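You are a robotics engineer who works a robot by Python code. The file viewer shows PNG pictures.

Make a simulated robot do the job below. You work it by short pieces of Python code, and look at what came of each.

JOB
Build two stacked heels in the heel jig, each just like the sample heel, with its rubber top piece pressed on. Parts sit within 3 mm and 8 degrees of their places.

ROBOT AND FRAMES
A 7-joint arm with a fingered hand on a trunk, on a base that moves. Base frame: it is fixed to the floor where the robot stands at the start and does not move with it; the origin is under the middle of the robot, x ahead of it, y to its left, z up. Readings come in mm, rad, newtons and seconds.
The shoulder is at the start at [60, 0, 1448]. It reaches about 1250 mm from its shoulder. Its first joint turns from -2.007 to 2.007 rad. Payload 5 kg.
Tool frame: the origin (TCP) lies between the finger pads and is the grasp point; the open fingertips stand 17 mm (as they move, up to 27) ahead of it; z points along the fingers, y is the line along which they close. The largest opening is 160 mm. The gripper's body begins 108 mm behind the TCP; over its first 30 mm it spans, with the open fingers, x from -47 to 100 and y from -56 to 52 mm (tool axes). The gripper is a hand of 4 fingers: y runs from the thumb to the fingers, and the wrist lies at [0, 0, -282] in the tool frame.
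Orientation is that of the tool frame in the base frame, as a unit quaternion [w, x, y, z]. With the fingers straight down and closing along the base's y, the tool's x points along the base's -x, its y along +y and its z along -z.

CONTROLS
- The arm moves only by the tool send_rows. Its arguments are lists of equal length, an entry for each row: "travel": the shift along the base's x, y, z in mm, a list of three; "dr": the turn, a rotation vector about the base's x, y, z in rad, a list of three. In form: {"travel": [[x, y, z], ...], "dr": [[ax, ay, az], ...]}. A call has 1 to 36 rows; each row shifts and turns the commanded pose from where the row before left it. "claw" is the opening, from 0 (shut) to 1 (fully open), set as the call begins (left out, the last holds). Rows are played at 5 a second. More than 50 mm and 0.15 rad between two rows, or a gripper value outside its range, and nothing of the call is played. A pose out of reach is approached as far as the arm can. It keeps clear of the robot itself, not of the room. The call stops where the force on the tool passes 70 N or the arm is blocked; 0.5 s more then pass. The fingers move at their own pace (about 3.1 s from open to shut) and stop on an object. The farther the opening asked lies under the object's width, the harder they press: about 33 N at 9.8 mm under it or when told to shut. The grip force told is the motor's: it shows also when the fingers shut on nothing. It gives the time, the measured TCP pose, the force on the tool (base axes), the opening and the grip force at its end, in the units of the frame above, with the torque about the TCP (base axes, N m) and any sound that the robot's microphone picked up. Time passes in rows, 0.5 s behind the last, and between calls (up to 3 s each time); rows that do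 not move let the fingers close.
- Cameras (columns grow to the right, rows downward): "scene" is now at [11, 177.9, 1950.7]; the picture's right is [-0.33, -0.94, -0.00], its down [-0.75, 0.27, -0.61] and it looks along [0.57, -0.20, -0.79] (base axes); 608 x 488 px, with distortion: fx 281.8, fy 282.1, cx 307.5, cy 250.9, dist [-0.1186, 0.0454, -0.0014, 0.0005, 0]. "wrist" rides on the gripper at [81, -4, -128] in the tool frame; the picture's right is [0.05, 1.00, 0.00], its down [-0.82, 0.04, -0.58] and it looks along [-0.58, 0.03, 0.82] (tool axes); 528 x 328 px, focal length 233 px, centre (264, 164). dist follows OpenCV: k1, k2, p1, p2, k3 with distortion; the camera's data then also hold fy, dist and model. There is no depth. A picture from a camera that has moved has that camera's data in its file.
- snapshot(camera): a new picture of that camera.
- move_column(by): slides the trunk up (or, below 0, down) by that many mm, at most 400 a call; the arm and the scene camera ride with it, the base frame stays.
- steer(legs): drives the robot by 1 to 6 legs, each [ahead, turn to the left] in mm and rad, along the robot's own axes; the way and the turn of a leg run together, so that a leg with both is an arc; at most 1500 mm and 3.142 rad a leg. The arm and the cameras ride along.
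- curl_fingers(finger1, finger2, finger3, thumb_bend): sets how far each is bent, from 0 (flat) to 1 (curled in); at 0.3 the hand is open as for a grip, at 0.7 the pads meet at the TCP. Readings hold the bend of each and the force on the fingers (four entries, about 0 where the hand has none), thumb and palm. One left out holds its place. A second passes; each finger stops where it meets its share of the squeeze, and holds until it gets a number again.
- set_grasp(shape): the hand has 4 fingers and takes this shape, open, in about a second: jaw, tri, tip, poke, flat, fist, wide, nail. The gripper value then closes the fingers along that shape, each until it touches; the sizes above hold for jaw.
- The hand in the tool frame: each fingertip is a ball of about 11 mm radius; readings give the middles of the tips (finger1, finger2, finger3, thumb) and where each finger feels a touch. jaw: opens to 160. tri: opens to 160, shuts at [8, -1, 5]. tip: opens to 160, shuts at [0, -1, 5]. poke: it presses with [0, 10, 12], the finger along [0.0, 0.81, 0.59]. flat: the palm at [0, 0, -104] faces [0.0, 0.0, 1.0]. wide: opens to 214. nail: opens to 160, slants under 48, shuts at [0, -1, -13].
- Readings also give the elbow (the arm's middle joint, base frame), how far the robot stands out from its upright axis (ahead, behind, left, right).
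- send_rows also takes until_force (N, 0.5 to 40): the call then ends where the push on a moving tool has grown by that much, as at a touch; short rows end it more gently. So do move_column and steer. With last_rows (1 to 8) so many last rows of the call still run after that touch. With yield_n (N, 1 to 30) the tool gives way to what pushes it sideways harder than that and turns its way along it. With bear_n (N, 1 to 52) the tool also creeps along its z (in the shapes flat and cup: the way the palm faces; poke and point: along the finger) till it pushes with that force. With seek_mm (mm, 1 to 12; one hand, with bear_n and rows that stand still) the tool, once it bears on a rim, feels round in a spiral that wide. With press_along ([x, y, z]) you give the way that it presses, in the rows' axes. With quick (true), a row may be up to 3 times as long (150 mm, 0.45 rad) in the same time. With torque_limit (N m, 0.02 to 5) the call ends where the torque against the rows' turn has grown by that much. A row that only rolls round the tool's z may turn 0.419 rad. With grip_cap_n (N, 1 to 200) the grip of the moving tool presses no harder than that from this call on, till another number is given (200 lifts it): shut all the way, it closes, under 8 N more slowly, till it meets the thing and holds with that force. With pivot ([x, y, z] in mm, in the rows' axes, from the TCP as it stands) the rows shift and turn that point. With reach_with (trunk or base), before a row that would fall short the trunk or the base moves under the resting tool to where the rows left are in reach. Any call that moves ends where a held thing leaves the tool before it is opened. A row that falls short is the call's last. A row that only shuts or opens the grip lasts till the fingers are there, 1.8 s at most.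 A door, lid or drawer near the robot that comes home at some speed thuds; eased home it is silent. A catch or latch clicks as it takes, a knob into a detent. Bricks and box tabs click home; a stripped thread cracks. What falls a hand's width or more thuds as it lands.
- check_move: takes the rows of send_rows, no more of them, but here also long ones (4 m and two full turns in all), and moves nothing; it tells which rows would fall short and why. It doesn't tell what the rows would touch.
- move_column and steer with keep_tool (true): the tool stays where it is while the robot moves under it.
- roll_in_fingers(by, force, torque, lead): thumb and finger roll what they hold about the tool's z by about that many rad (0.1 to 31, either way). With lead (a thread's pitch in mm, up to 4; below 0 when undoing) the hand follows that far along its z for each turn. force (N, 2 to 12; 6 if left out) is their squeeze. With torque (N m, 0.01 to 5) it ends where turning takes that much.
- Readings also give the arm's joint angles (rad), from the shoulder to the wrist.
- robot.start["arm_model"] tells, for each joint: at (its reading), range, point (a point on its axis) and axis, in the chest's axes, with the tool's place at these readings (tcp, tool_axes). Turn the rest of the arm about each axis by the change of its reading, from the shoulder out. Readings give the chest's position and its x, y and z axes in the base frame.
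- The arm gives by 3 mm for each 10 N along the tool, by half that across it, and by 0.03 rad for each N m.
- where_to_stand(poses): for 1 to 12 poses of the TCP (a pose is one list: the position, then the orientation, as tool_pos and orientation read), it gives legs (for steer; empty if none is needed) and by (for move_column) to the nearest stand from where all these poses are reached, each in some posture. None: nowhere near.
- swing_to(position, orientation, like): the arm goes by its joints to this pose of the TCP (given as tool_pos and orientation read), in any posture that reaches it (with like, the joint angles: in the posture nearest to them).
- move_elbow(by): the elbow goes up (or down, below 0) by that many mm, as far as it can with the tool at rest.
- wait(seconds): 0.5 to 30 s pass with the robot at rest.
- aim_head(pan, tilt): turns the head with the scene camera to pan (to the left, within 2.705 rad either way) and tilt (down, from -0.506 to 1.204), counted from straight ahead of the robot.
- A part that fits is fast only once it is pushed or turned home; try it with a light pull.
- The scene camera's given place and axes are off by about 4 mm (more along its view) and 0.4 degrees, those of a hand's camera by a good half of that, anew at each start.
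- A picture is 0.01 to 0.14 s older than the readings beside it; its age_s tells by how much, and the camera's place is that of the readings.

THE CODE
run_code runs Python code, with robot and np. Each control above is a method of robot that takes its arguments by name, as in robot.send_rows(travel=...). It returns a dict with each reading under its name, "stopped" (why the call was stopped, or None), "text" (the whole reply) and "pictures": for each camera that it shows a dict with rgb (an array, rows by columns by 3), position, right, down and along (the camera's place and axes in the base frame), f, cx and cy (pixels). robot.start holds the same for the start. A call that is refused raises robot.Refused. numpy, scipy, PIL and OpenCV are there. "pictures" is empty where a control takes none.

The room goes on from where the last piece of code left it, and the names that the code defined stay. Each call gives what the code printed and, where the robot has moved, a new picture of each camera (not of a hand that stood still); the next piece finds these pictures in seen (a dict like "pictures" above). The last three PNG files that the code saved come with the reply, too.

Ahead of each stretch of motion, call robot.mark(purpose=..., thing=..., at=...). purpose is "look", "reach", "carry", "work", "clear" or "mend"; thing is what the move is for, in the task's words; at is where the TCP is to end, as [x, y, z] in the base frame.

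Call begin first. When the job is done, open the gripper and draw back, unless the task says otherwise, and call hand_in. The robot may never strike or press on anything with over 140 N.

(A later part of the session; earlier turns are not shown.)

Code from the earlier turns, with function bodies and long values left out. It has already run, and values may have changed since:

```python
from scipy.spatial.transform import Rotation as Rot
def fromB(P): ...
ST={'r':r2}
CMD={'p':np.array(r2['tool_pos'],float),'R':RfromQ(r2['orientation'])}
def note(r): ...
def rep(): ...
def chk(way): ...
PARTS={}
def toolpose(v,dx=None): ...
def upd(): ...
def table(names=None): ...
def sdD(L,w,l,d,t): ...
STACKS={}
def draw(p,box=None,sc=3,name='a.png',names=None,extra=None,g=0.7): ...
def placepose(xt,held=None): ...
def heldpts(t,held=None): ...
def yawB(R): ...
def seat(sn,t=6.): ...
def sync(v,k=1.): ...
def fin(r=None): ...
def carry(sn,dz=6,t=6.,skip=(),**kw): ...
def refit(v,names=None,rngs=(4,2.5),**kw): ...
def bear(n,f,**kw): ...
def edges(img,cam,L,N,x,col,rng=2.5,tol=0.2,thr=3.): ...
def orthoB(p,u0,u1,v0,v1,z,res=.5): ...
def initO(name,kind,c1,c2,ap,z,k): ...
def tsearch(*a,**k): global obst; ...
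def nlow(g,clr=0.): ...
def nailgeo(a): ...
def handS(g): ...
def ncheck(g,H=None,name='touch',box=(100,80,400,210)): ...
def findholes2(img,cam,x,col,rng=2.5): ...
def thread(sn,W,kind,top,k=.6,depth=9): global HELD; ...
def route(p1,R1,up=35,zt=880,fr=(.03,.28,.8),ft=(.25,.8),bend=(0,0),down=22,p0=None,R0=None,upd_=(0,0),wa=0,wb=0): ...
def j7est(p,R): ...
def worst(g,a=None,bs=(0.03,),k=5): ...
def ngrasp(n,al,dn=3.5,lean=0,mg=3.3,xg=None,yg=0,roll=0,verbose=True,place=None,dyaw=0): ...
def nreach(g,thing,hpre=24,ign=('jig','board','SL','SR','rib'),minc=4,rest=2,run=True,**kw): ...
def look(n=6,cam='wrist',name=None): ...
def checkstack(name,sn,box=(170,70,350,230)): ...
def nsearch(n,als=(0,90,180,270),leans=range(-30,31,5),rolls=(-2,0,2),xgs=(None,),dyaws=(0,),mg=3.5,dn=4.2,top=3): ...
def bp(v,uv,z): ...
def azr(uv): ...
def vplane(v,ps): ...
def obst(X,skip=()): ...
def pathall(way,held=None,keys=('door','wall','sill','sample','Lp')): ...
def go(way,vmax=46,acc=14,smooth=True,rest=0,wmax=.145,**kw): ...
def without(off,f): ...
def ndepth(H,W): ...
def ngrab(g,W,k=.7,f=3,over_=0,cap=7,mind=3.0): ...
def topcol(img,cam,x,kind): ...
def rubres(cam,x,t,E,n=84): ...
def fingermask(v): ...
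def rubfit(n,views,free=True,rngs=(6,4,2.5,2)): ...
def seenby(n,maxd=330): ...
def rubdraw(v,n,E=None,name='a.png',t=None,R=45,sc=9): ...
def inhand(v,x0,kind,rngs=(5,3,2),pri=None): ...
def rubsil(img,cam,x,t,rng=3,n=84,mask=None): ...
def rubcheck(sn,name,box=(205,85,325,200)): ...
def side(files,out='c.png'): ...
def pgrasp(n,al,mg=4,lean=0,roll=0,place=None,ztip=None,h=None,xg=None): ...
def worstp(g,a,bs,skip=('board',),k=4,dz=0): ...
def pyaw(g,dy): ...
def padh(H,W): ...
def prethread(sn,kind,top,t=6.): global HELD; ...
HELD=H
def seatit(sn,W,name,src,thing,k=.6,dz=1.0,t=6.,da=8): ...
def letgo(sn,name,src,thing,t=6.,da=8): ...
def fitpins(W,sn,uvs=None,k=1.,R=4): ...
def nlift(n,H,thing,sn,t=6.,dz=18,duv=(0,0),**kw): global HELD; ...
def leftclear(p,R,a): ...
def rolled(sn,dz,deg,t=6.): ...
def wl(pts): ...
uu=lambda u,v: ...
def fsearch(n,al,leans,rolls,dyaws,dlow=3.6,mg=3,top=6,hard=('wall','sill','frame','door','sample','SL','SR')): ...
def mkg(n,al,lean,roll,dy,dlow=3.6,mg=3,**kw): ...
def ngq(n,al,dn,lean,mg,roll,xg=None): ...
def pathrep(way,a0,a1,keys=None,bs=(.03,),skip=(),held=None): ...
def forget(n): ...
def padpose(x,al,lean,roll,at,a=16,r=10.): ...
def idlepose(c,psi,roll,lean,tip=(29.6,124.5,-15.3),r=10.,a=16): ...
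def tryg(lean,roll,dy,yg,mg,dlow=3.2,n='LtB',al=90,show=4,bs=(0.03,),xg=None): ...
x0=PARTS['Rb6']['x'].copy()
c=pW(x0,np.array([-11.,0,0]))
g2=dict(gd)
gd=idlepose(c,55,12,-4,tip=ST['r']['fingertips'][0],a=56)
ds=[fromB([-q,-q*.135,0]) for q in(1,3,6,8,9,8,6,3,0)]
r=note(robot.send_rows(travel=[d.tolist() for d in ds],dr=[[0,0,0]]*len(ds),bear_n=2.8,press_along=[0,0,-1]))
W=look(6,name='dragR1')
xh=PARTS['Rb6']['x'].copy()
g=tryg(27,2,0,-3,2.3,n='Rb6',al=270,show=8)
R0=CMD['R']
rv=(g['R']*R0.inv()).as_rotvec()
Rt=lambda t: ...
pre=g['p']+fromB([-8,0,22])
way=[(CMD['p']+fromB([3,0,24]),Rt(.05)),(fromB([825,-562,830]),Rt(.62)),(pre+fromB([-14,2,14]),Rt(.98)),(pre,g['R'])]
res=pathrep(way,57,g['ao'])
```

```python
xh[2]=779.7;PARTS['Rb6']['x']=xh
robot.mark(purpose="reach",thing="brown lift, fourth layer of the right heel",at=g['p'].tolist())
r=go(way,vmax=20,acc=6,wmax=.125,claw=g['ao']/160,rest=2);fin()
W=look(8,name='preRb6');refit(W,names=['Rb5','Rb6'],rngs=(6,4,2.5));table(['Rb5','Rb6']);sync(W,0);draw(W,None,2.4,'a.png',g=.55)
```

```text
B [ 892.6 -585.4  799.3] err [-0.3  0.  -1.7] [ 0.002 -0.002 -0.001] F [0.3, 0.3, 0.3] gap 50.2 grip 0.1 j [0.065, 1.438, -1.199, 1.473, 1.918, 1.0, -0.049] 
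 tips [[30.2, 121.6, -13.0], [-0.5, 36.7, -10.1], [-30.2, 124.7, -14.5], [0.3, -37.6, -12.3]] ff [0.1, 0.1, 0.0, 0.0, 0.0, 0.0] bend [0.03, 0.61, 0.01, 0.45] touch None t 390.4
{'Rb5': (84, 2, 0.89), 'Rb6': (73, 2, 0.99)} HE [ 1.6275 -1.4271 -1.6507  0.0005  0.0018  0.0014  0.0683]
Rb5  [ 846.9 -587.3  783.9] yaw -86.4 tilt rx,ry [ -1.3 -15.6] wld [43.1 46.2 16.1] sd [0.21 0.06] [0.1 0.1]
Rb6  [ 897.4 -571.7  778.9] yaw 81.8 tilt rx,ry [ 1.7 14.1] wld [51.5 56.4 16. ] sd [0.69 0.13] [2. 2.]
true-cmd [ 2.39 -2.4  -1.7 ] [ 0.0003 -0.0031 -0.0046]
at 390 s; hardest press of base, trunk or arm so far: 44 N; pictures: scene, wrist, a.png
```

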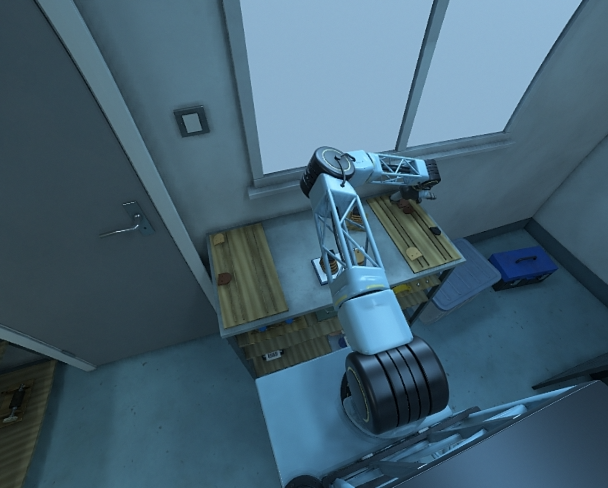

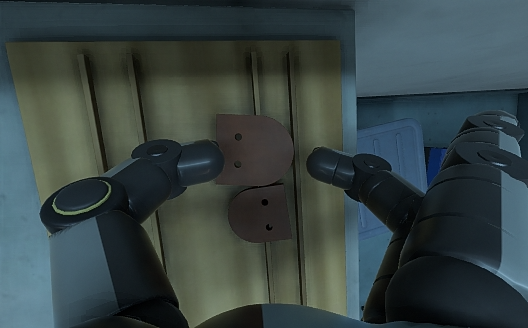

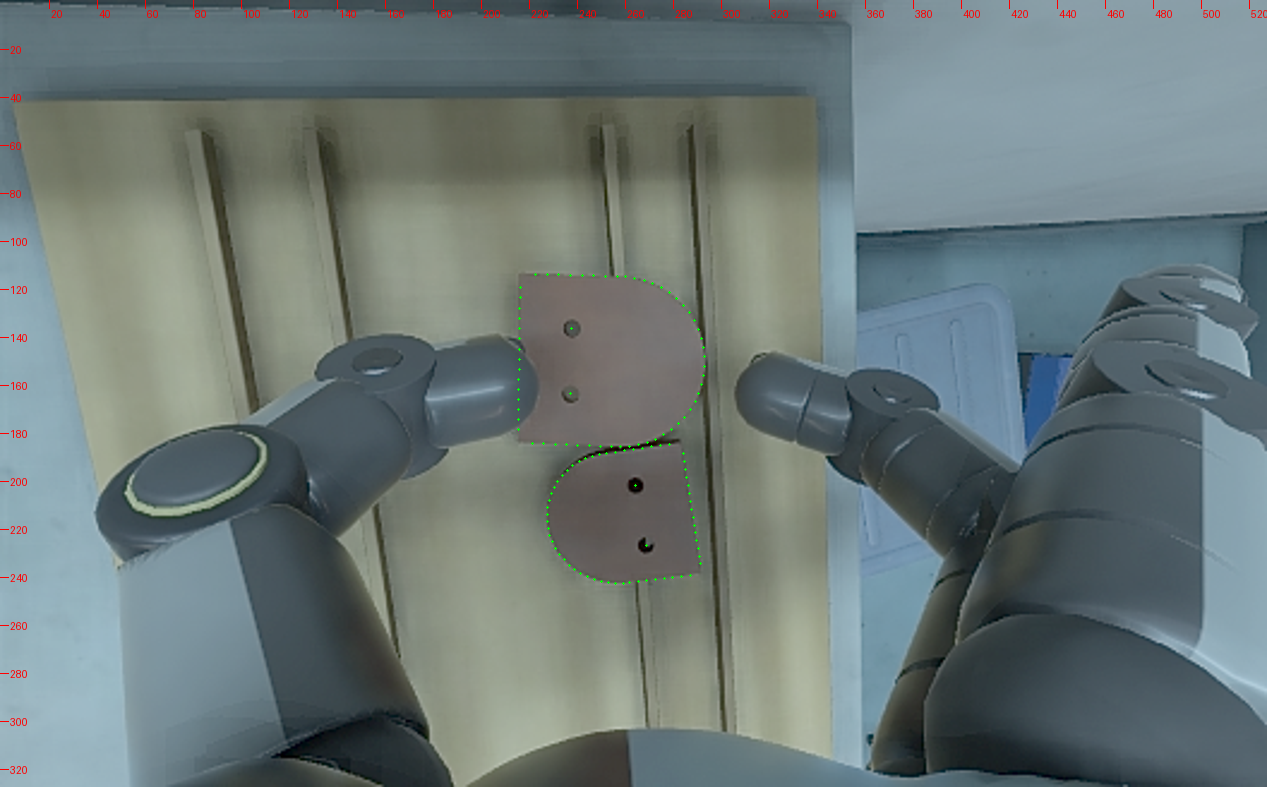

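```python
x=PARTS['Rb6']['x'];pt,Rt_=toolpose(W);ray=x[:3]-W['cam']['position'];x[:3]+=ray/ray[2]*(779.6-x[2]);x[4]=np.radians(-1.3);x[5]=np.radians(12.2);forget('Rb6');table(['Rb6'])
g=tryg(27,1,0,-2.5,2.3,n='Rb6',al=270,show=7)
sync(W,.85)
r=go([(g['p']+fromB([-2,0,9]),g['R']),(g['p']-[0,0,1.5],g['R'])],vmax=4.5,acc=3,until_force=2);fin()
W,H=ncheck(g)
def ncorn(H,W):
    fc,tc,fn,tn=nailgeo(W['gap']+ (1 if W['gap']>49 else 0));p,R,wld=H
    for lab,n_,c_,t_,hw in(('finger',fn,fc,W['tips'][1],6),('thumb',tn,tc,W['tips'][3],8.4)):
        o=[]
        for xx in(-hw,0,hw):
            L=R.inv().apply(np.array([xx,n_[0]-c_[0]+t_[1],n_[1]-c_[1]+t_[2]])-p);o.append('x%+.0f: y %.1f depth %.1f gap %.1f'%(xx,L[1],-L[2],float(sdD(np.r_[L[:2],-3],*wld,6))))
        print(lab,o)
ncorn(H,W)
```

```text
Rb6  [ 897.5 -571.7  779.6] yaw 81.8 tilt rx,ry [-1.3 12.2] wld [51.5 56.4 16. ] sd [0.69 0.13] [2. 2.]
lean 27 roll 1 dy 0 yg -2.5 ao 50.9 B [ 899.2 -585.1  779.7] j7 0.90
  finger nail [-43.3, 1.5, -6.5] [-43.4, -9.2, -1.0] pad [-48.8, 0.7, 5.1] 
  thumb nail [17.7, 3.5, -6.0] [17.6, -10.8, 1.3] pad [24.8, 1.9, 8.8]
    (0.0, 'board', 5, [-6.0, -32.0, -0.0, 1.0], [898.0, -554.0, 771.0])
    (0.7, 'board', 15, [0.0, -38.0, -12.0, 12.0], [899.0, -546.0, 783.0])
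    (1.7, 'board', 16, [0.0, -48.0, -18.0, 14.0], [898.0, -534.0, 786.0])
    (2.4, 'rib', 17, [0.0, -59.0, -24.0, 17.0], [897.0, -522.0, 789.0])
    (4.7, 'rib', 18, [0.0, -64.0, -36.0, 18.0], [892.0, -514.0, 798.0])
    (5.7, 'rib', 3, [-5.0, 32.0, 0.0, 1.0], [890.0, -616.0, 783.0])
    (15.3, 'sill', 54, [81.0, -4.0, -135.0, 28.0], [911.0, -552.0, 933.0])
true-cmd [ 2.39 -2.4  -1.7 ] [ 0.0003 -0.0031 -0.0046]
STOPPED stopped in row 6: the force on the tool changed by as much as was asked; the commanded pose now lies on the row's line, as far along as the tool got
B [ 898.2 -583.9  780.7] err [-0.4  1.2 -0.1] [ 0.005  0.001 -0.005] F [0.2, -0.8, 0.7] gap 50.2 grip 0.0 j [0.058, 1.457, -1.178, 1.468, 1.946, 0.958, -0.068] 
 tips [[30.2, 121.6, -13.0], [-0.5, 36.7, -10.1], [-30.2, 124.7, -14.5], [0.3, -37.6, -12.3]] ff [0.0, 0.0, 0.0, 0.0, 0.7, 0.1] bend [0.03, 0.61, 0.01, 0.45] touch [None, None, None, [-7.1, -40.4, -1.0]] t 392.3
inhand p [ -3.4  -12.79  -3.91] yaw,rx,ry [90.3 27.7  0.8] chg [-1.8 -1.6 -0.9] [ 0.7 -0.3 -0.3] n 72 2 rms 0.84 sd [0.22 0.09 0.46] [0.5 1.6 1. ] holes [[244.47, 174.5, 2.62], [245.38, 144.11, 2.67]]
finger nail depth 2.4 edge gap 3.8 at [-43.9  -4.7] pad centre h 6.1
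thumb nail depth 1.4 edge gap 1.4 at [17.3 -4.8] pad centre h 9.5
finger ['x-6: y 0.5 depth 5.4 gap 3.6', 'x+0: y -4.8 depth 2.6 gap 4.1', 'x+6: y -10.1 depth -0.2 gap 5.4']
thumb ['x-8: y 2.5 depth 5.7 gap 1.8', 'x+0: y -4.9 depth 1.8 gap 1.8', 'x+8: y -12.4 depth -2.1 gap 1.7']
at 392 s; hardest press of base, trunk or arm so far: 44 N; pictures: scene, wrist, a.png
```

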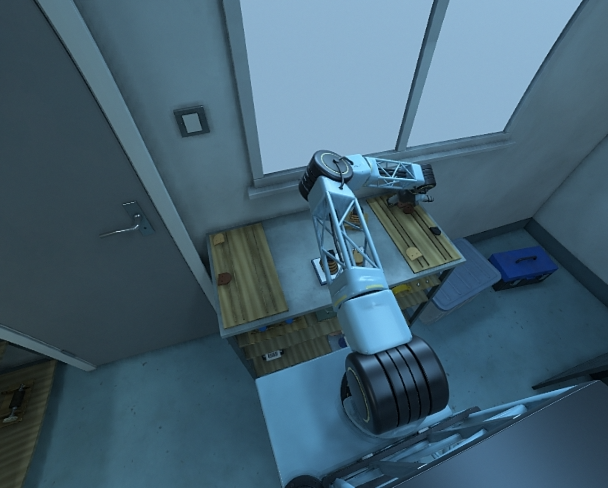

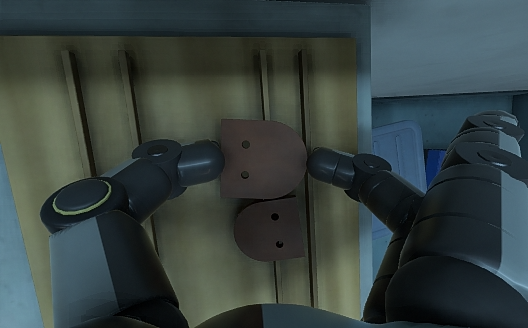

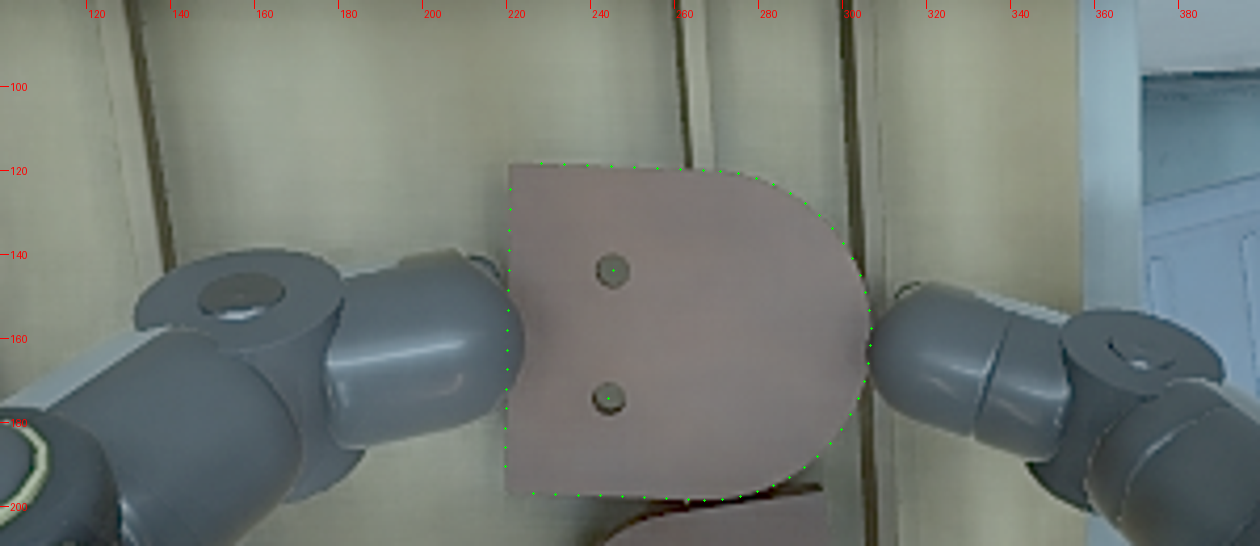

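```python
r=bear(2,3,press_along=[0,0,-1])
r=bear(7,2.5,claw=g['ask']/160,grip_cap_n=7,press_along=[0,0,-1])
W,H=ncheck(g,H,name='grip');padh(H,W);ncorn(H,W)
```

```text
B [ 898.2 -584.1  780.9] err [-0.5  1.   0. ] [ 0.007  0.001 -0.005] F [-0.3, 0.0, 2.8] gap 50.7 grip 0.1 j [0.059, 1.457, -1.178, 1.468, 1.946, 0.958, -0.07] 
 tips [[30.2, 121.6, -13.0], [-0.5, 36.7, -10.1], [-30.2, 124.7, -14.5], [0.3, -37.6, -12.3]] ff [0.0, 0.1, 0.0, 0.0, 3.6, 0.1] bend [0.03, 0.61, 0.01, 0.45] touch [None, None, None, [-7.0, -41.4, 0.2]] t 392.8
 stopped None
B [ 898.9 -584.1  779.3] err [0.2 1.  0. ] [-0.003  0.002  0.003] F [0.9, 0.7, 1.1] gap 47.5 grip 6.8 j [0.058, 1.459, -1.178, 1.468, 1.948, 0.955, -0.079] 
 tips [[29.5, 98.2, 3.0], [-0.7, 34.1, -11.1], [-29.8, 96.6, 3.8], [0.2, -36.4, -12.9]] ff [0.1, 5.9, 0.0, 0.0, 6.2, 0.1] bend [0.24, 0.63, 0.25, 0.46] touch [None, [-1.6, 27.8, -1.7], None, [-0.8, -29.1, -1.8]] t 394.8
 stopped None
inhand p [ -3.23 -12.03  -5.05] yaw,rx,ry [90.  27.9 -0.7] chg [ 0.2  0.8 -1.1] [ 0.2 -1.6  0.1] n 67 2 rms 0.83 sd [0.23 0.1  0.47] [0.5 1.6 1. ] holes [[245.48, 175.44, 2.61], [246.39, 144.76, 2.62]]
finger nail depth 1.0 edge gap -0.2 at [-40.   -4.3] pad centre h 7.1
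thumb nail depth 1.7 edge gap 0.1 at [16.  -4.5] pad centre h 8.2
finger pad centre h 7.1 gap -1.0 at [-46.    0.7]
thumb pad centre h 8.2 gap -0.1 at [24.5  0.6]
finger ['x-6: y 1.0 depth 3.8 gap -0.5', 'x+0: y -4.3 depth 1.0 gap -0.2', 'x+6: y -9.7 depth -1.8 gap 1.2']
thumb ['x-8: y 3.0 depth 5.6 gap 0.0', 'x+0: y -4.5 depth 1.7 gap 0.1', 'x+8: y -11.9 depth -2.3 gap 0.1']
at 395 s; hardest press of base, trunk or arm so far: 44 N; pictures: scene, wrist, a.png
```

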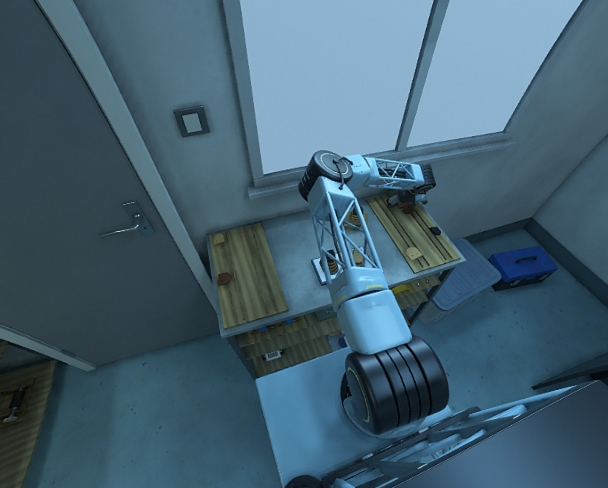

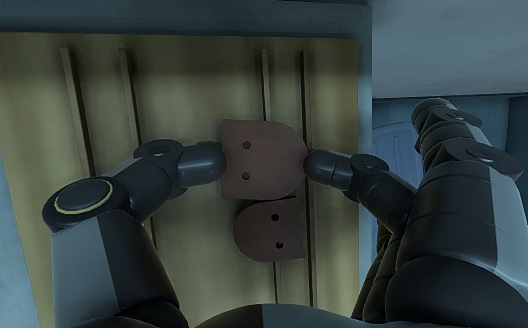

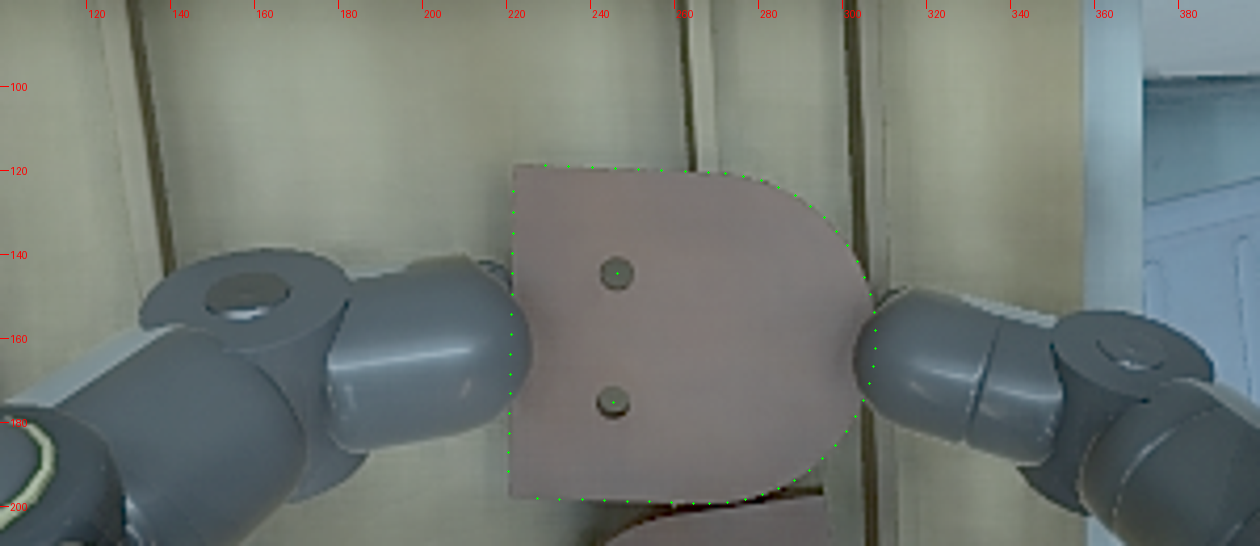

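```python
W=nlift('Rb6',H,"brown lift, fourth layer of the right heel",'SR',dz=18);padh(HELD,W);ncorn(HELD,W)
```

```text
B [ 897.4 -583.4  797.7] err [-1.2  1.7  0.4] [-0.003  0.002  0.003] F [0.4, -0.2, -0.5] gap 47.2 grip 6.9 j [0.054, 1.431, -1.185, 1.478, 1.922, 0.963, -0.073] 
 tips [[30.1, 96.3, 4.3], [-0.7, 34.1, -11.1], [-29.6, 95.0, 4.4], [0.2, -36.4, -12.9]] ff [0.0, 5.7, 0.0, 0.0, 5.4, 0.0] bend [0.26, 0.63, 0.27, 0.46] touch [None, [-1.2, 27.6, -1.9], None, [-1.1, -28.9, -1.5]] t 396.1
inhand p [ -3.55 -12.13  -4.57] yaw,rx,ry [89.8 26.1 -0.8] chg [-0.3 -0.1  0.5] [-1.8 -0.1 -0.1] n 66 2 rms 0.77 sd [0.22 0.09 0.43] [0.4 1.3 0.9] holes [[245.55, 175.21, 2.62], [246.43, 144.8, 2.58]]
finger nail depth 0.5 edge gap -0.1 at [-40.   -4.5] pad centre h 7.8
thumb nail depth 1.2 edge gap -0.0 at [15.9 -4.5] pad centre h 8.8
finger pad centre h 7.8 gap -0.4 at [-46.1   0.3]
thumb pad centre h 8.8 gap 0.2 at [24.4  0.3]
finger ['x-6: y 0.9 depth 3.1 gap -0.4', 'x+0: y -4.5 depth 0.5 gap -0.1', 'x+6: y -9.9 depth -2.1 gap 1.4']
thumb ['x-8: y 3.1 depth 4.9 gap -0.1', 'x+0: y -4.5 depth 1.2 gap -0.0', 'x+8: y -12.0 depth -2.4 gap 0.0']
at 396 s; hardest press of base, trunk or arm so far: 44 N; pictures: scene, wrist, a.png
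```

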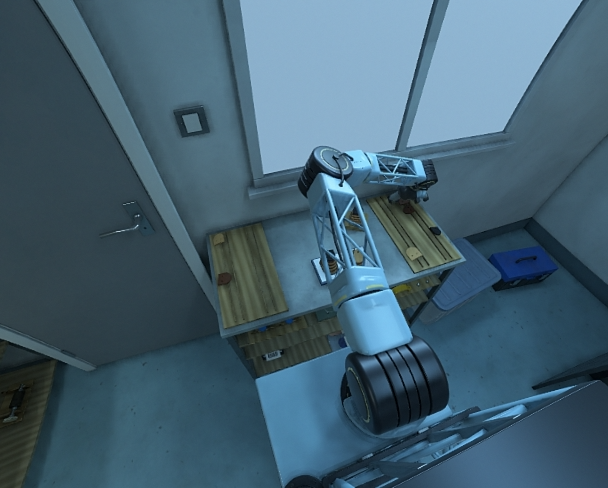

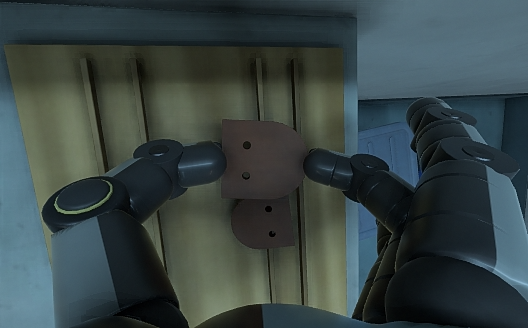

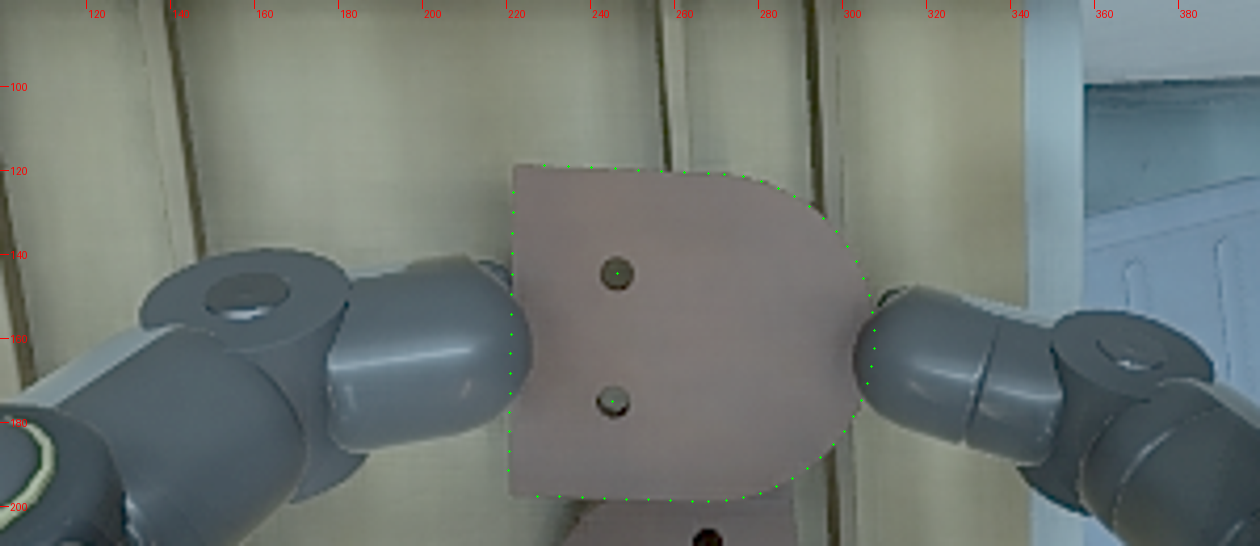

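```python
HELD=inhand(W,(HELD[0]*.5+H[0]*.5,Rot.from_rotvec((H[1]*HELD[1].inv()).as_rotvec()*.5)*HELD[1],HELD[2]),'brown',rngs=(3,2),pri=[1.5,1.5,.8,.04,.012,.012])
sync(W,.5);way,pc=carry('SR',dz=7,up=40,zt=885,upd_=(-28,0),fr=(.03,.25,.8))
pathrep(way,52,52,held=heldpts(6),bs=(.03,.27));chk(way)
pp,pRr=placepose(seat('SR'));print('place clear',leftclear(pp,pRr,56));worst(dict(p=pp,R=pRr,n='none'),a=52,bs=(.03,.27),k=10)
chk(way+[(pp,pRr)])
```

```text
inhand p [ -3.59 -12.14  -4.45] yaw,rx,ry [89.9 26.7 -0.8] chg [-0.2 -0.1  0.4] [-0.2  0.   0. ] n 66 2 rms 0.77 sd [0.16 0.07 0.27] [0.3 0.7 0.6] holes [[245.55, 175.21, 2.61], [246.43, 144.8, 2.58]]
true-cmd [-0.78  2.4   1.28] [-0.0031  0.0011  0.0039]
roll 0.9 (j5+j7 now 1.85) -> 2.98 turn -90 res [10.  3.  6.]
[('Rb5', (9.7, 0.0)), ('SR', (14.9, 1.0)), ('rib', (15.9, 0.0)), ('sill', (16.1, 0.0))] 15
[('Rb5', (9.7, 0.0, 115)), ('SR', (14.9, 1.0, 128)), ('rib', (16.0, 0.0, 17)), ('sill', (16.1, 0.0, 72)), ('board', (17.0, 0.0, 5)), ('frame', (29.1, 0.0, 72)), ('sample', (33.6, 0.59, 17))]
every row is in reach
fingertips at the last pose, as now bent (base frame): [[629.0, -106.0, 858.0], [683.0, -59.0, 857.0], [618.0, -54.0, 831.0], [751.0, -43.0, 858.0]]
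place clear (42.5, [-25.0, -32.0, -125.0, 25.0])
    (-0.1, 'SR', 3, [-5.0, 32.0, 1.0, 1.0], [645.0, -236.0, 803.0])
    (1.6, 'SR', 0, [0.0, 31.0, 2.0, 1.0], [646.0, -241.0, 805.0])
    (2.2, 'SR', 6, [0.0, 36.0, -8.0, 10.0], [642.0, -236.0, 815.0])
    (17.2, 'board', 27, [-30.0, 94.0, 6.0, 10.0], [584.0, -214.0, 789.0])
    (22.8, 'jig', 5, [-6.0, -33.0, 1.0, 1.0], [710.0, -237.0, 803.0])
    (23.7, 'jig', 3, [-5.0, 32.0, 1.0, 1.0], [645.0, -236.0, 803.0])
    (25.3, 'jig', 15, [0.0, -38.0, -12.0, 12.0], [716.0, -237.0, 816.0])
    (30.4, 'board', 52, [-30.0, 89.0, -10.0, 12.0], [590.0, -207.0, 803.0])
    (34.7, 'board', 25, [-30.0, 124.0, -13.0, 10.0], [556.0, -204.0, 806.0])
    (42.7, 'SL', 60, [-25.0, -32.0, -125.0, 25.0], [714.0, -164.0, 907.0])
every row is in reach
fingertips at the last pose, as now bent (base frame): [[629.0, -106.0, 816.0], [683.0, -59.0, 815.0], [618.0, -53.0, 789.0], [752.0, -43.0, 816.0]]
at 396 s; hardest press of base, trunk or arm so far: 44 N; pictures: scene, wrist
```

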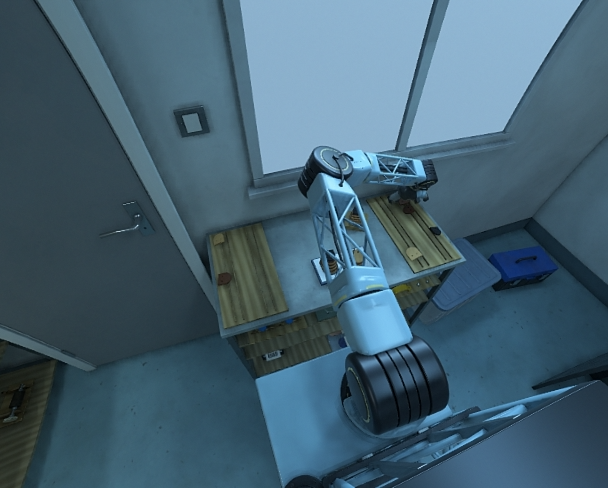

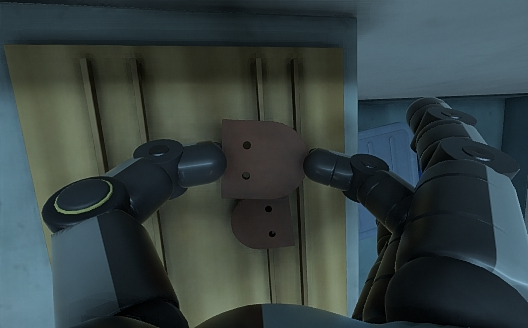

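```python
r=go(way,vmax=32,acc=8,wmax=.125,rest=2);fin()
W=prethread('SR','brown',['R3'])
```

```text
B [ 677.4 -240.5  846.6] err [-0.3  0.7 -2. ] [ 0.    -0.001  0.002] F [-1.5, -0.3, 0.2] gap 47.2 grip 7.0 j [-0.822, 1.365, -1.337, 2.231, 1.393, 0.813, 1.869] 
 tips [[30.1, 95.3, 3.2], [-0.7, 34.1, -11.1], [-29.6, 95.0, 4.4], [0.4, -35.9, -13.6]] ff [0.0, 5.3, 0.0, 0.0, 5.2, 0.1] bend [0.26, 0.63, 0.27, 0.46] touch [None, [-1.0, 27.3, -0.2], None, [-0.8, -29.5, -1.0]] t 400.4
inhand p [ -3.35 -12.08  -4.74] yaw,rx,ry [90.4 25.7 -0.6] chg [ 0.2  0.1 -0.3] [-1.   0.4  0.4] n 59 2 rms 0.73 sd [0.23 0.08 0.42] [0.5 1.2 0.8] holes [[245.57, 175.15, 2.53], [246.31, 145.0, 2.53]]
{'J': (61, 0, 0.34)} HE [ 1.6263 -1.4274 -1.6505  0.0005  0.0018  0.0014  0.0682]
part vs target [-0.02 -0.26  5.65] rot(part axes) [-1.08  0.4   0.5 ]
true-cmd [ 0.04 -0.2  -1.71] [-0.0017  0.0002  0.0015]
at 400 s; hardest press of base, trunk or arm so far: 44 N; pictures: scene, wrist, a.png
```

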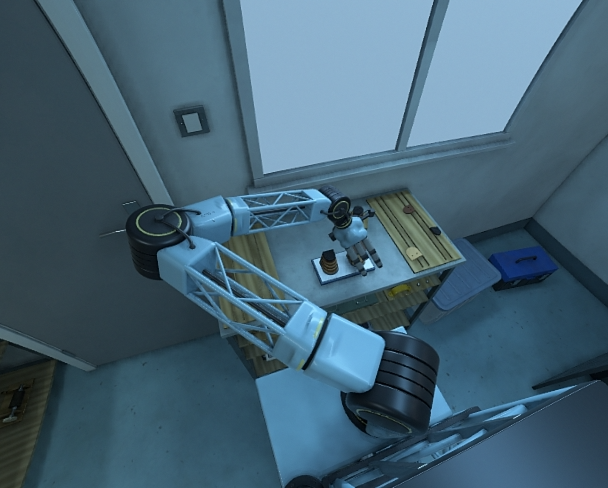

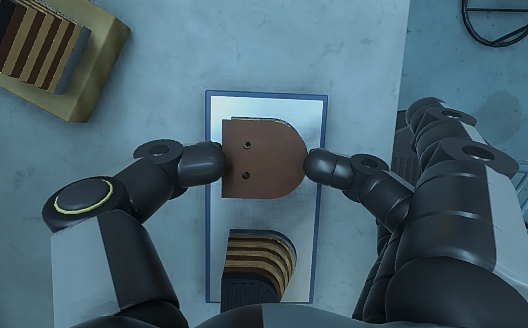

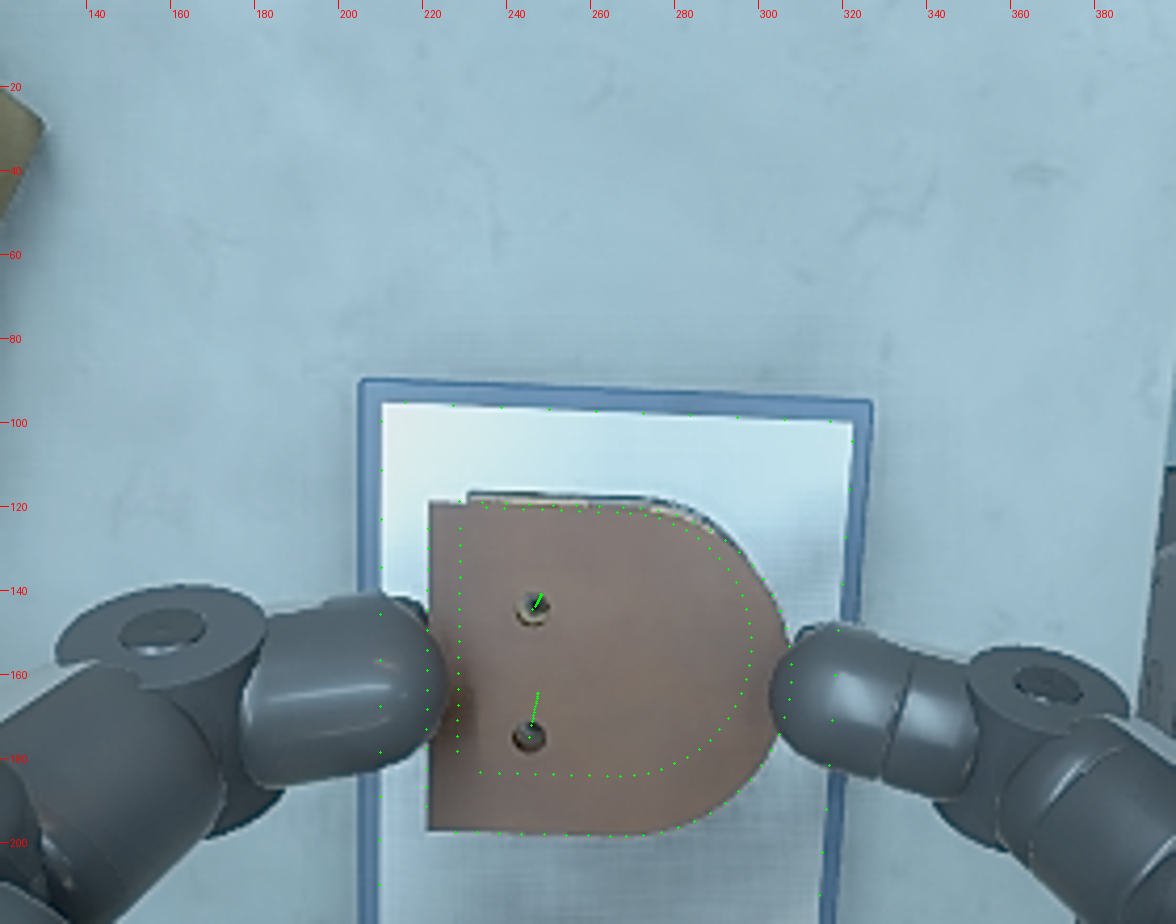

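```python
robot.mark(purpose="carry",thing="brown lift, fourth layer of the right heel",at=placepose(seat('SR'))[0].tolist())
W=thread('SR',W,'brown',['R3'])
```

```text
true-cmd [ 0.04 -0.2  -1.71] [-0.0017  0.0002  0.0015]
B [ 678.  -239.9  831.4] err [ 0.2  1.1 -0.7] [-0.    -0.001  0.003] F [0.2, 0.1, -0.4] gap 47.2 grip 6.8 j [-0.805, 1.37, -1.314, 2.229, 1.429, 0.813, 1.852] 
 tips [[30.1, 95.3, 3.2], [-0.7, 34.1, -11.1], [-29.6, 95.0, 4.4], [0.4, -35.9, -13.6]] ff [0.0, 5.3, 0.0, 0.0, 5.2, 0.0] bend [0.26, 0.63, 0.27, 0.46] touch [None, [-0.2, 27.4, -1.6], None, [-1.2, -29.9, -0.6]] t 402.2
stopped None
inhand p [ -3.39 -12.01  -4.96] yaw,rx,ry [90.4 24.2 -0.6] chg [-0.   0.1 -0.2] [-1.5  0.  -0. ] n 59 2 rms 0.96 sd [0.25 0.08 0.44] [0.5 1.  0.8] holes [[245.55, 175.29, 2.64], [246.35, 144.81, 2.58]]
{'J': (60, 0, 0.3), 'JL': (12, 0, 0.13)} HE [ 1.6289 -1.4287 -1.6502  0.0005  0.0018  0.0014  0.0684]
part vs target [ 0.03 -0.29 -8.3 ] rot(part axes) [-0.07 -0.01  0.15]
true-cmd [ 0.04 -0.33  0.7 ] [-0.0012 -0.0005  0.0026]
at 402 s; hardest press of base, trunk or arm so far: 44 N; pictures: scene, wrist, a.png
```

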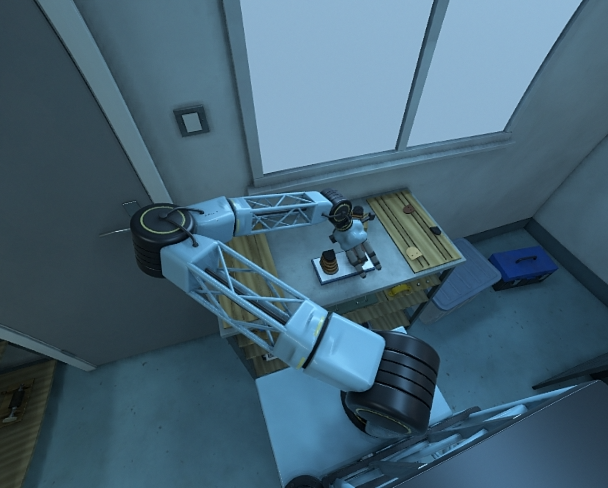

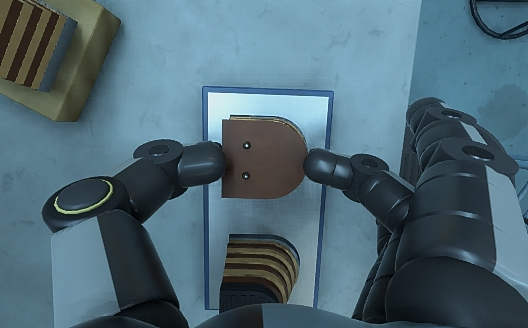

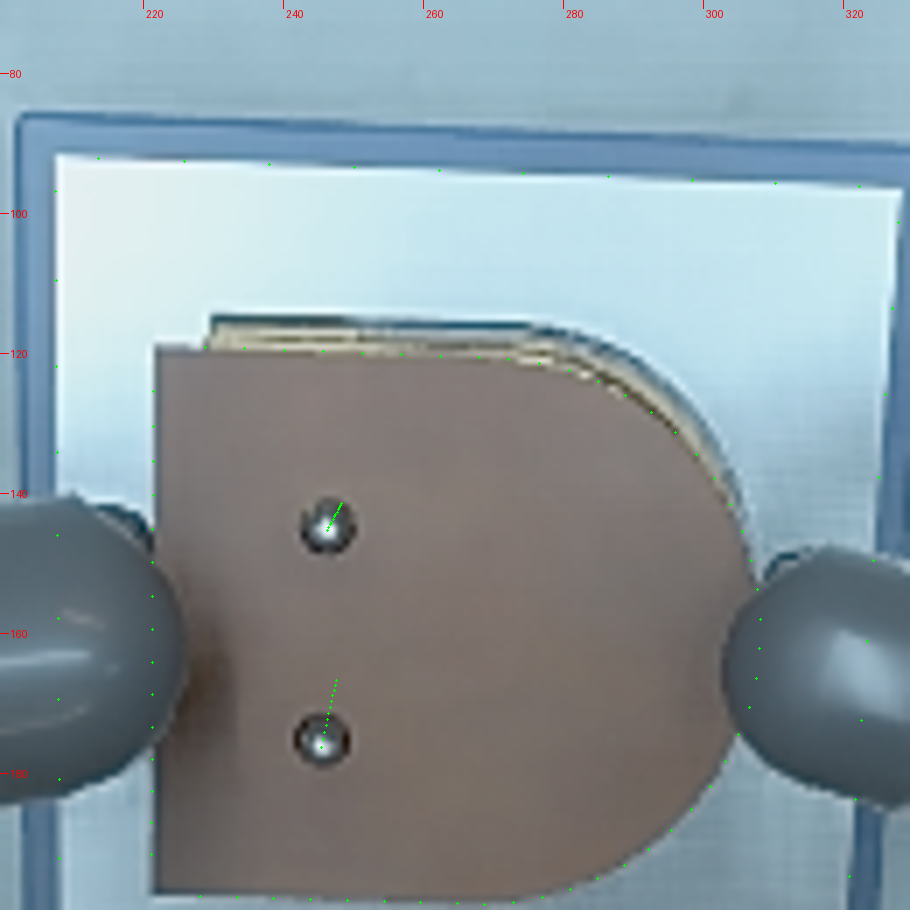

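```python
W=seatit('SR',W,'R4','Rb6',"brown lift, fourth layer of the right heel",k=.5,da=6)
fitpins(W,'SR',k=0);print(STACKS['SR'][1])
```

```text
true-cmd [ 0.04 -0.33  0.7 ] [-0.0012 -0.0005  0.0026]
B [ 677.3 -240.7  807.3] err [-0.5  0.2  0.2] [-0.    -0.001  0.003] F [0.6, 0.5, 0.1] gap 47.2 grip 7.1 j [-0.794, 1.396, -1.269, 2.22, 1.48, 0.792, 1.841] 
 tips [[30.1, 95.3, 3.2], [-0.7, 34.1, -11.1], [-29.6, 95.0, 4.4], [0.4, -35.9, -13.6]] ff [0.0, 5.3, 0.1, 0.0, 5.2, 0.0] bend [0.26, 0.63, 0.27, 0.46] touch [None, [-0.6, 28.3, -1.2], None, [-0.6, -28.6, -0.2]] t 404.0
above seat [-0.5  0.2  1.2]
B [ 676.7 -240.1  811. ] err [-1.1  0.9 -0.2] [-0.    -0.001  0.003] F [-0.7, 0.1, 0.1] gap 51.9 grip 0.2 j [-0.796, 1.393, -1.276, 2.222, 1.471, 0.794, 1.845] 
 tips [[30.5, 112.4, -5.1], [-0.6, 36.3, -6.7], [-29.9, 113.9, -6.1], [-0.5, -39.1, -10.3]] ff [0.0, 0.1, 0.0, 0.0, 0.0, 0.1] bend [0.12, 0.59, 0.11, 0.46] touch None t 405.1
{'J': (58, 0, 0.31)} HE [ 1.629  -1.4302 -1.6502  0.0005  0.0018  0.0014  0.0684]
true-cmd [-0.1   0.1  -0.28] [-0.      0.0003  0.0028]
seat holes at [[245.7, 173.3], [246.5, 143.7]]
pins seen [[244.1, 147.6], [243.3, 183.5]] pred [[244.2, 148.1], [243.3, 184.1]] shift [ 0.04 -0.32  0.  ] 0.08 res [ 0.2 -0.3 -0.2  0.3  0.2] -> [ 690.12 -236.46  784.81]
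24.0
at 405 s; hardest press of base, trunk or arm so far: 44 N; pictures: scene, wrist, a.png
```

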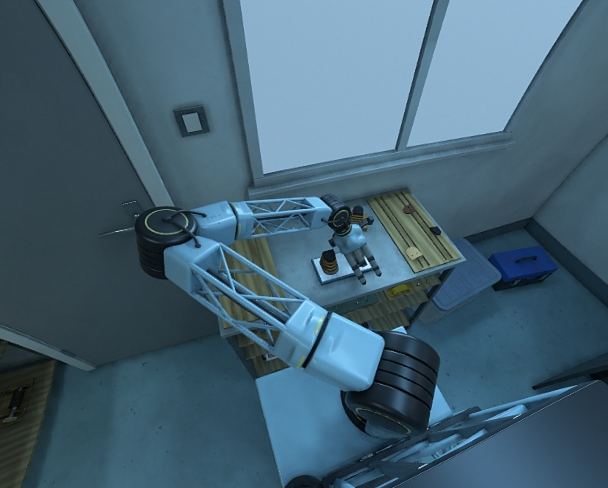

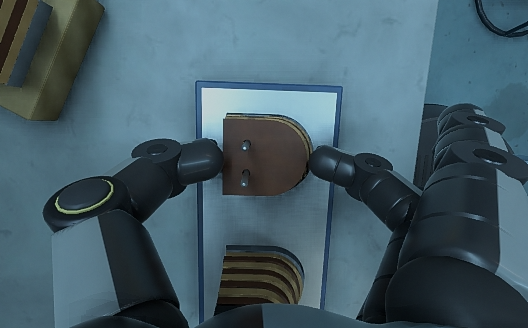

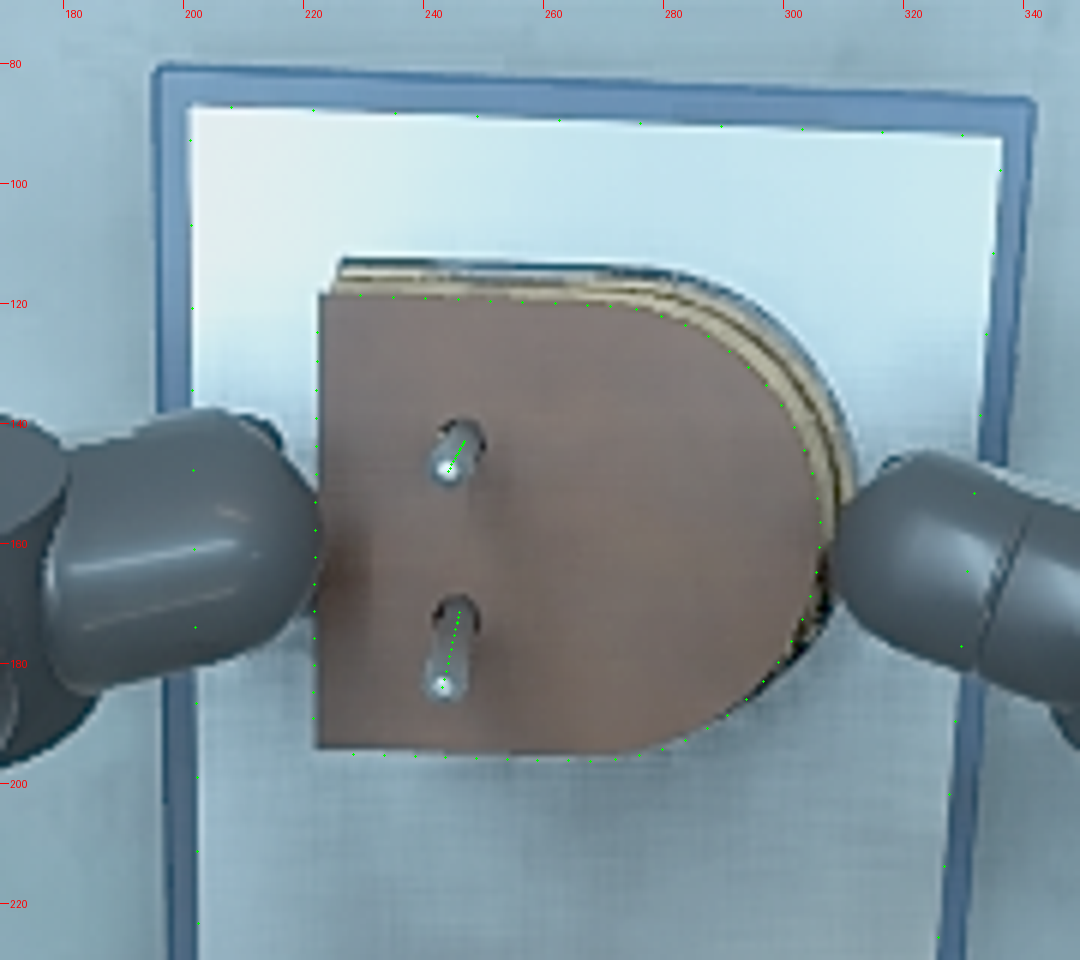

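```python
fitpins(W,'SR',k=.7)
nsearch('Rt1',als=(90,),leans=range(-15,16,5),rolls=(-1,0,1),mg=2.8,dn=4.0,top=6)
g=ngrasp('Rt1',90,dn=4.0,lean=0,mg=2.8,place=seat('SR'));worst(g,k=8,bs=(.03,.25))
way=route(g['p']+[0,0,24],g['R'],up=48,zt=872,down=24);pathrep(way,52,g['ao'],bs=(.03,.12));chk(way)
```

```text
pins seen [[244.1, 147.6], [243.3, 183.5]] pred [[244.2, 148.1], [243.3, 184.1]] shift [ 0.04 -0.32  0.  ] 0.08 res [ 0.2 -0.3 -0.2  0.3  0.2] -> [ 690.15 -236.69  784.81]
Rt1 (0.81, 90, 10, -1, None, 0, {'nails': (0.1, 'rib'), 'hand': (0.4, 'rib'), 'idle': (-0.8, 'board')}, (117.4, 'sample'), 2.43, 24)
Rt1 (0.8, 90, 0, 0, None, 0, {'nails': (-0.0, 'rib'), 'hand': (-0.2, 'rib'), 'idle': (0.5, 'board')}, (125.4, 'sample'), 2.37, 14)
Rt1 (0.79, 90, 5, -1, None, 0, {'nails': (0.0, 'rib'), 'hand': (0.4, 'rib'), 'idle': (0.2, 'board')}, (120.9, 'sample'), 2.4, 19)
Rt1 (0.72, 90, 5, 0, None, 0, {'nails': (-0.2, 'rib'), 'hand': (-0.2, 'rib'), 'idle': (-0.7, 'board')}, (121.8, 'sample'), 2.39, 19)
Rt1 (0.63, 90, 15, -1, None, 0, {'nails': (0.0, 'rib'), 'hand': (0.4, 'rib'), 'idle': (-1.3, 'board')}, (106.7, 'jig'), 2.45, 29)
Rt1 (0.54, 90, 10, 0, None, 0, {'nails': (-0.3, 'rib'), 'hand': (-0.2, 'rib'), 'idle': (-1.3, 'board')}, (118.0, 'jig'), 2.42, 24)
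Rt1 al 90 lean 0 open 49.8 shut 45.3 B [ 629.1 -464.9  775.7] j7 2.37 {'nails': (-0.0, 'rib'), 'hand': (-0.2, 'rib'), 'idle': (0.5, 'board'), 'place': (1.6, 'SR'), 'j7place': -0.39}
    (-3.5, 'board', 27, [-30.0, 97.0, 6.0, 10.0], [531.0, -442.0, 765.0])
    (-0.2, 'rib', 6, [0.0, 35.0, -10.0, 10.0], [594.0, -464.0, 786.0])
    (-0.0, 'rib', 0, [0.0, 30.0, -0.0, 1.0], [599.0, -466.0, 777.0])
    (-0.0, 'rib', 4, [6.0, -31.0, -1.0, 1.0], [660.0, -469.0, 778.0])
    (3.7, 'board', 5, [-6.0, -31.0, -1.0, 1.0], [659.0, -457.0, 774.0])
    (4.9, 'board', 15, [0.0, -37.0, -13.0, 12.0], [666.0, -460.0, 787.0])
    (124.7, 'sample', 20, [0.0, -74.0, -60.0, 21.0], [704.0, -446.0, 832.0])
    (129.4, 'sample', 19, [0.0, -69.0, -48.0, 19.0], [699.0, -450.0, 821.0])
roll 2.98 (j5+j7 now 3.32) -> 2.37 turn 6 res [11.  3. -0.]
[('SR', (0.4, 0.0, 3)), ('Rt1', (15.1, 1.0, 0)), ('rib', (20.8, 1.0, 3)), ('board', (25.8, 1.0, 5)), ('jig', (27.7, 0.0, 5))]
every row is in reach
fingertips at the last pose, as now bent (base frame): [[630.0, -346.0, 814.0], [692.0, -295.0, 807.0], [610.0, -291.0, 801.0], [764.0, -271.0, 808.0]]
at 405 s; hardest press of base, trunk or arm so far: 44 N; pictures: scene, wrist
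```

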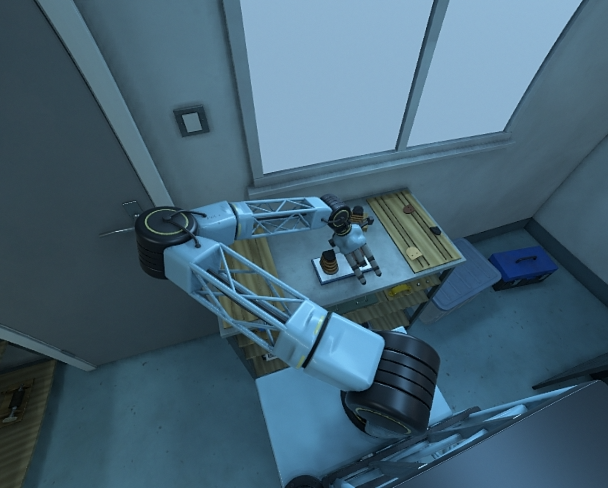

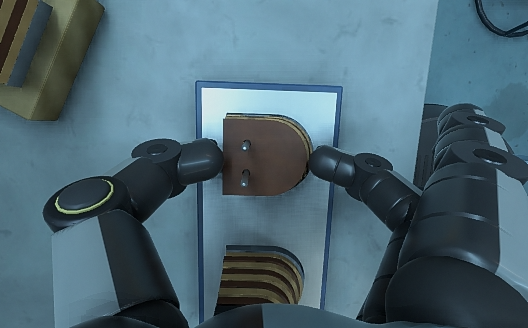

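```python
g=ngrasp('Rt1',90,dn=4.0,lean=0,mg=2.8,yg=-1)
W=nreach(g,"tan lift, fifth layer of the right heel",up=48,zt=872,down=24)
```

```text
Rt1 al 90 lean 0 open 49.8 shut 45.3 B [ 629.  -463.9  775.5] j7 2.37 {'nails': (-0.1, 'rib'), 'hand': (-0.1, 'rib'), 'idle': (0.4, 'board')}
roll 2.98 (j5+j7 now 3.32) -> 2.37 turn 6 res [11.  3. -0.]
[('SR', (0.4, 0.0)), ('Rt1', (15.1, 1.0)), ('rib', (20.9, 1.0)), ('board', (25.7, 1.0))] 10
every row is in reach
B [ 628.6 -462.6  798.1] err [-0.4  1.3 -1.4] [ 0.001 -0.001  0.   ] F [0.1, 0.1, -1.1] gap 49.8 grip 0.1 j [-0.182, 1.312, -1.22, 2.033, 1.538, 0.908, 1.265] 
 tips [[29.9, 124.0, -15.8], [0.4, 35.1, -10.2], [-29.7, 125.6, -15.8], [0.7, -37.6, -12.6]] ff [0.1, 0.0, 0.0, 0.0, 0.0, 0.1] bend [0.02, 0.61, 0.01, 0.46] touch None t 407.6
{'Rt1': (76, 2, 0.65)} HE [ 1.6391 -1.4376 -1.6499  0.0005  0.0018  0.0015  0.0743]
Rt1  [ 618.2 -463.9  782. ] yaw -176.8 tilt rx,ry [14.1 -1.3] wld [49.5 53.8 16. ] sd [0.19 0.07] [0.1 0.1]
moved [-0.  0. -0.]
true-cmd [ 1.54 -0.41 -1.35] [ 0.0015 -0.0009 -0.0011]
at 408 s; hardest press of base, trunk or arm so far: 44 N; pictures: scene, wrist, a.png
```

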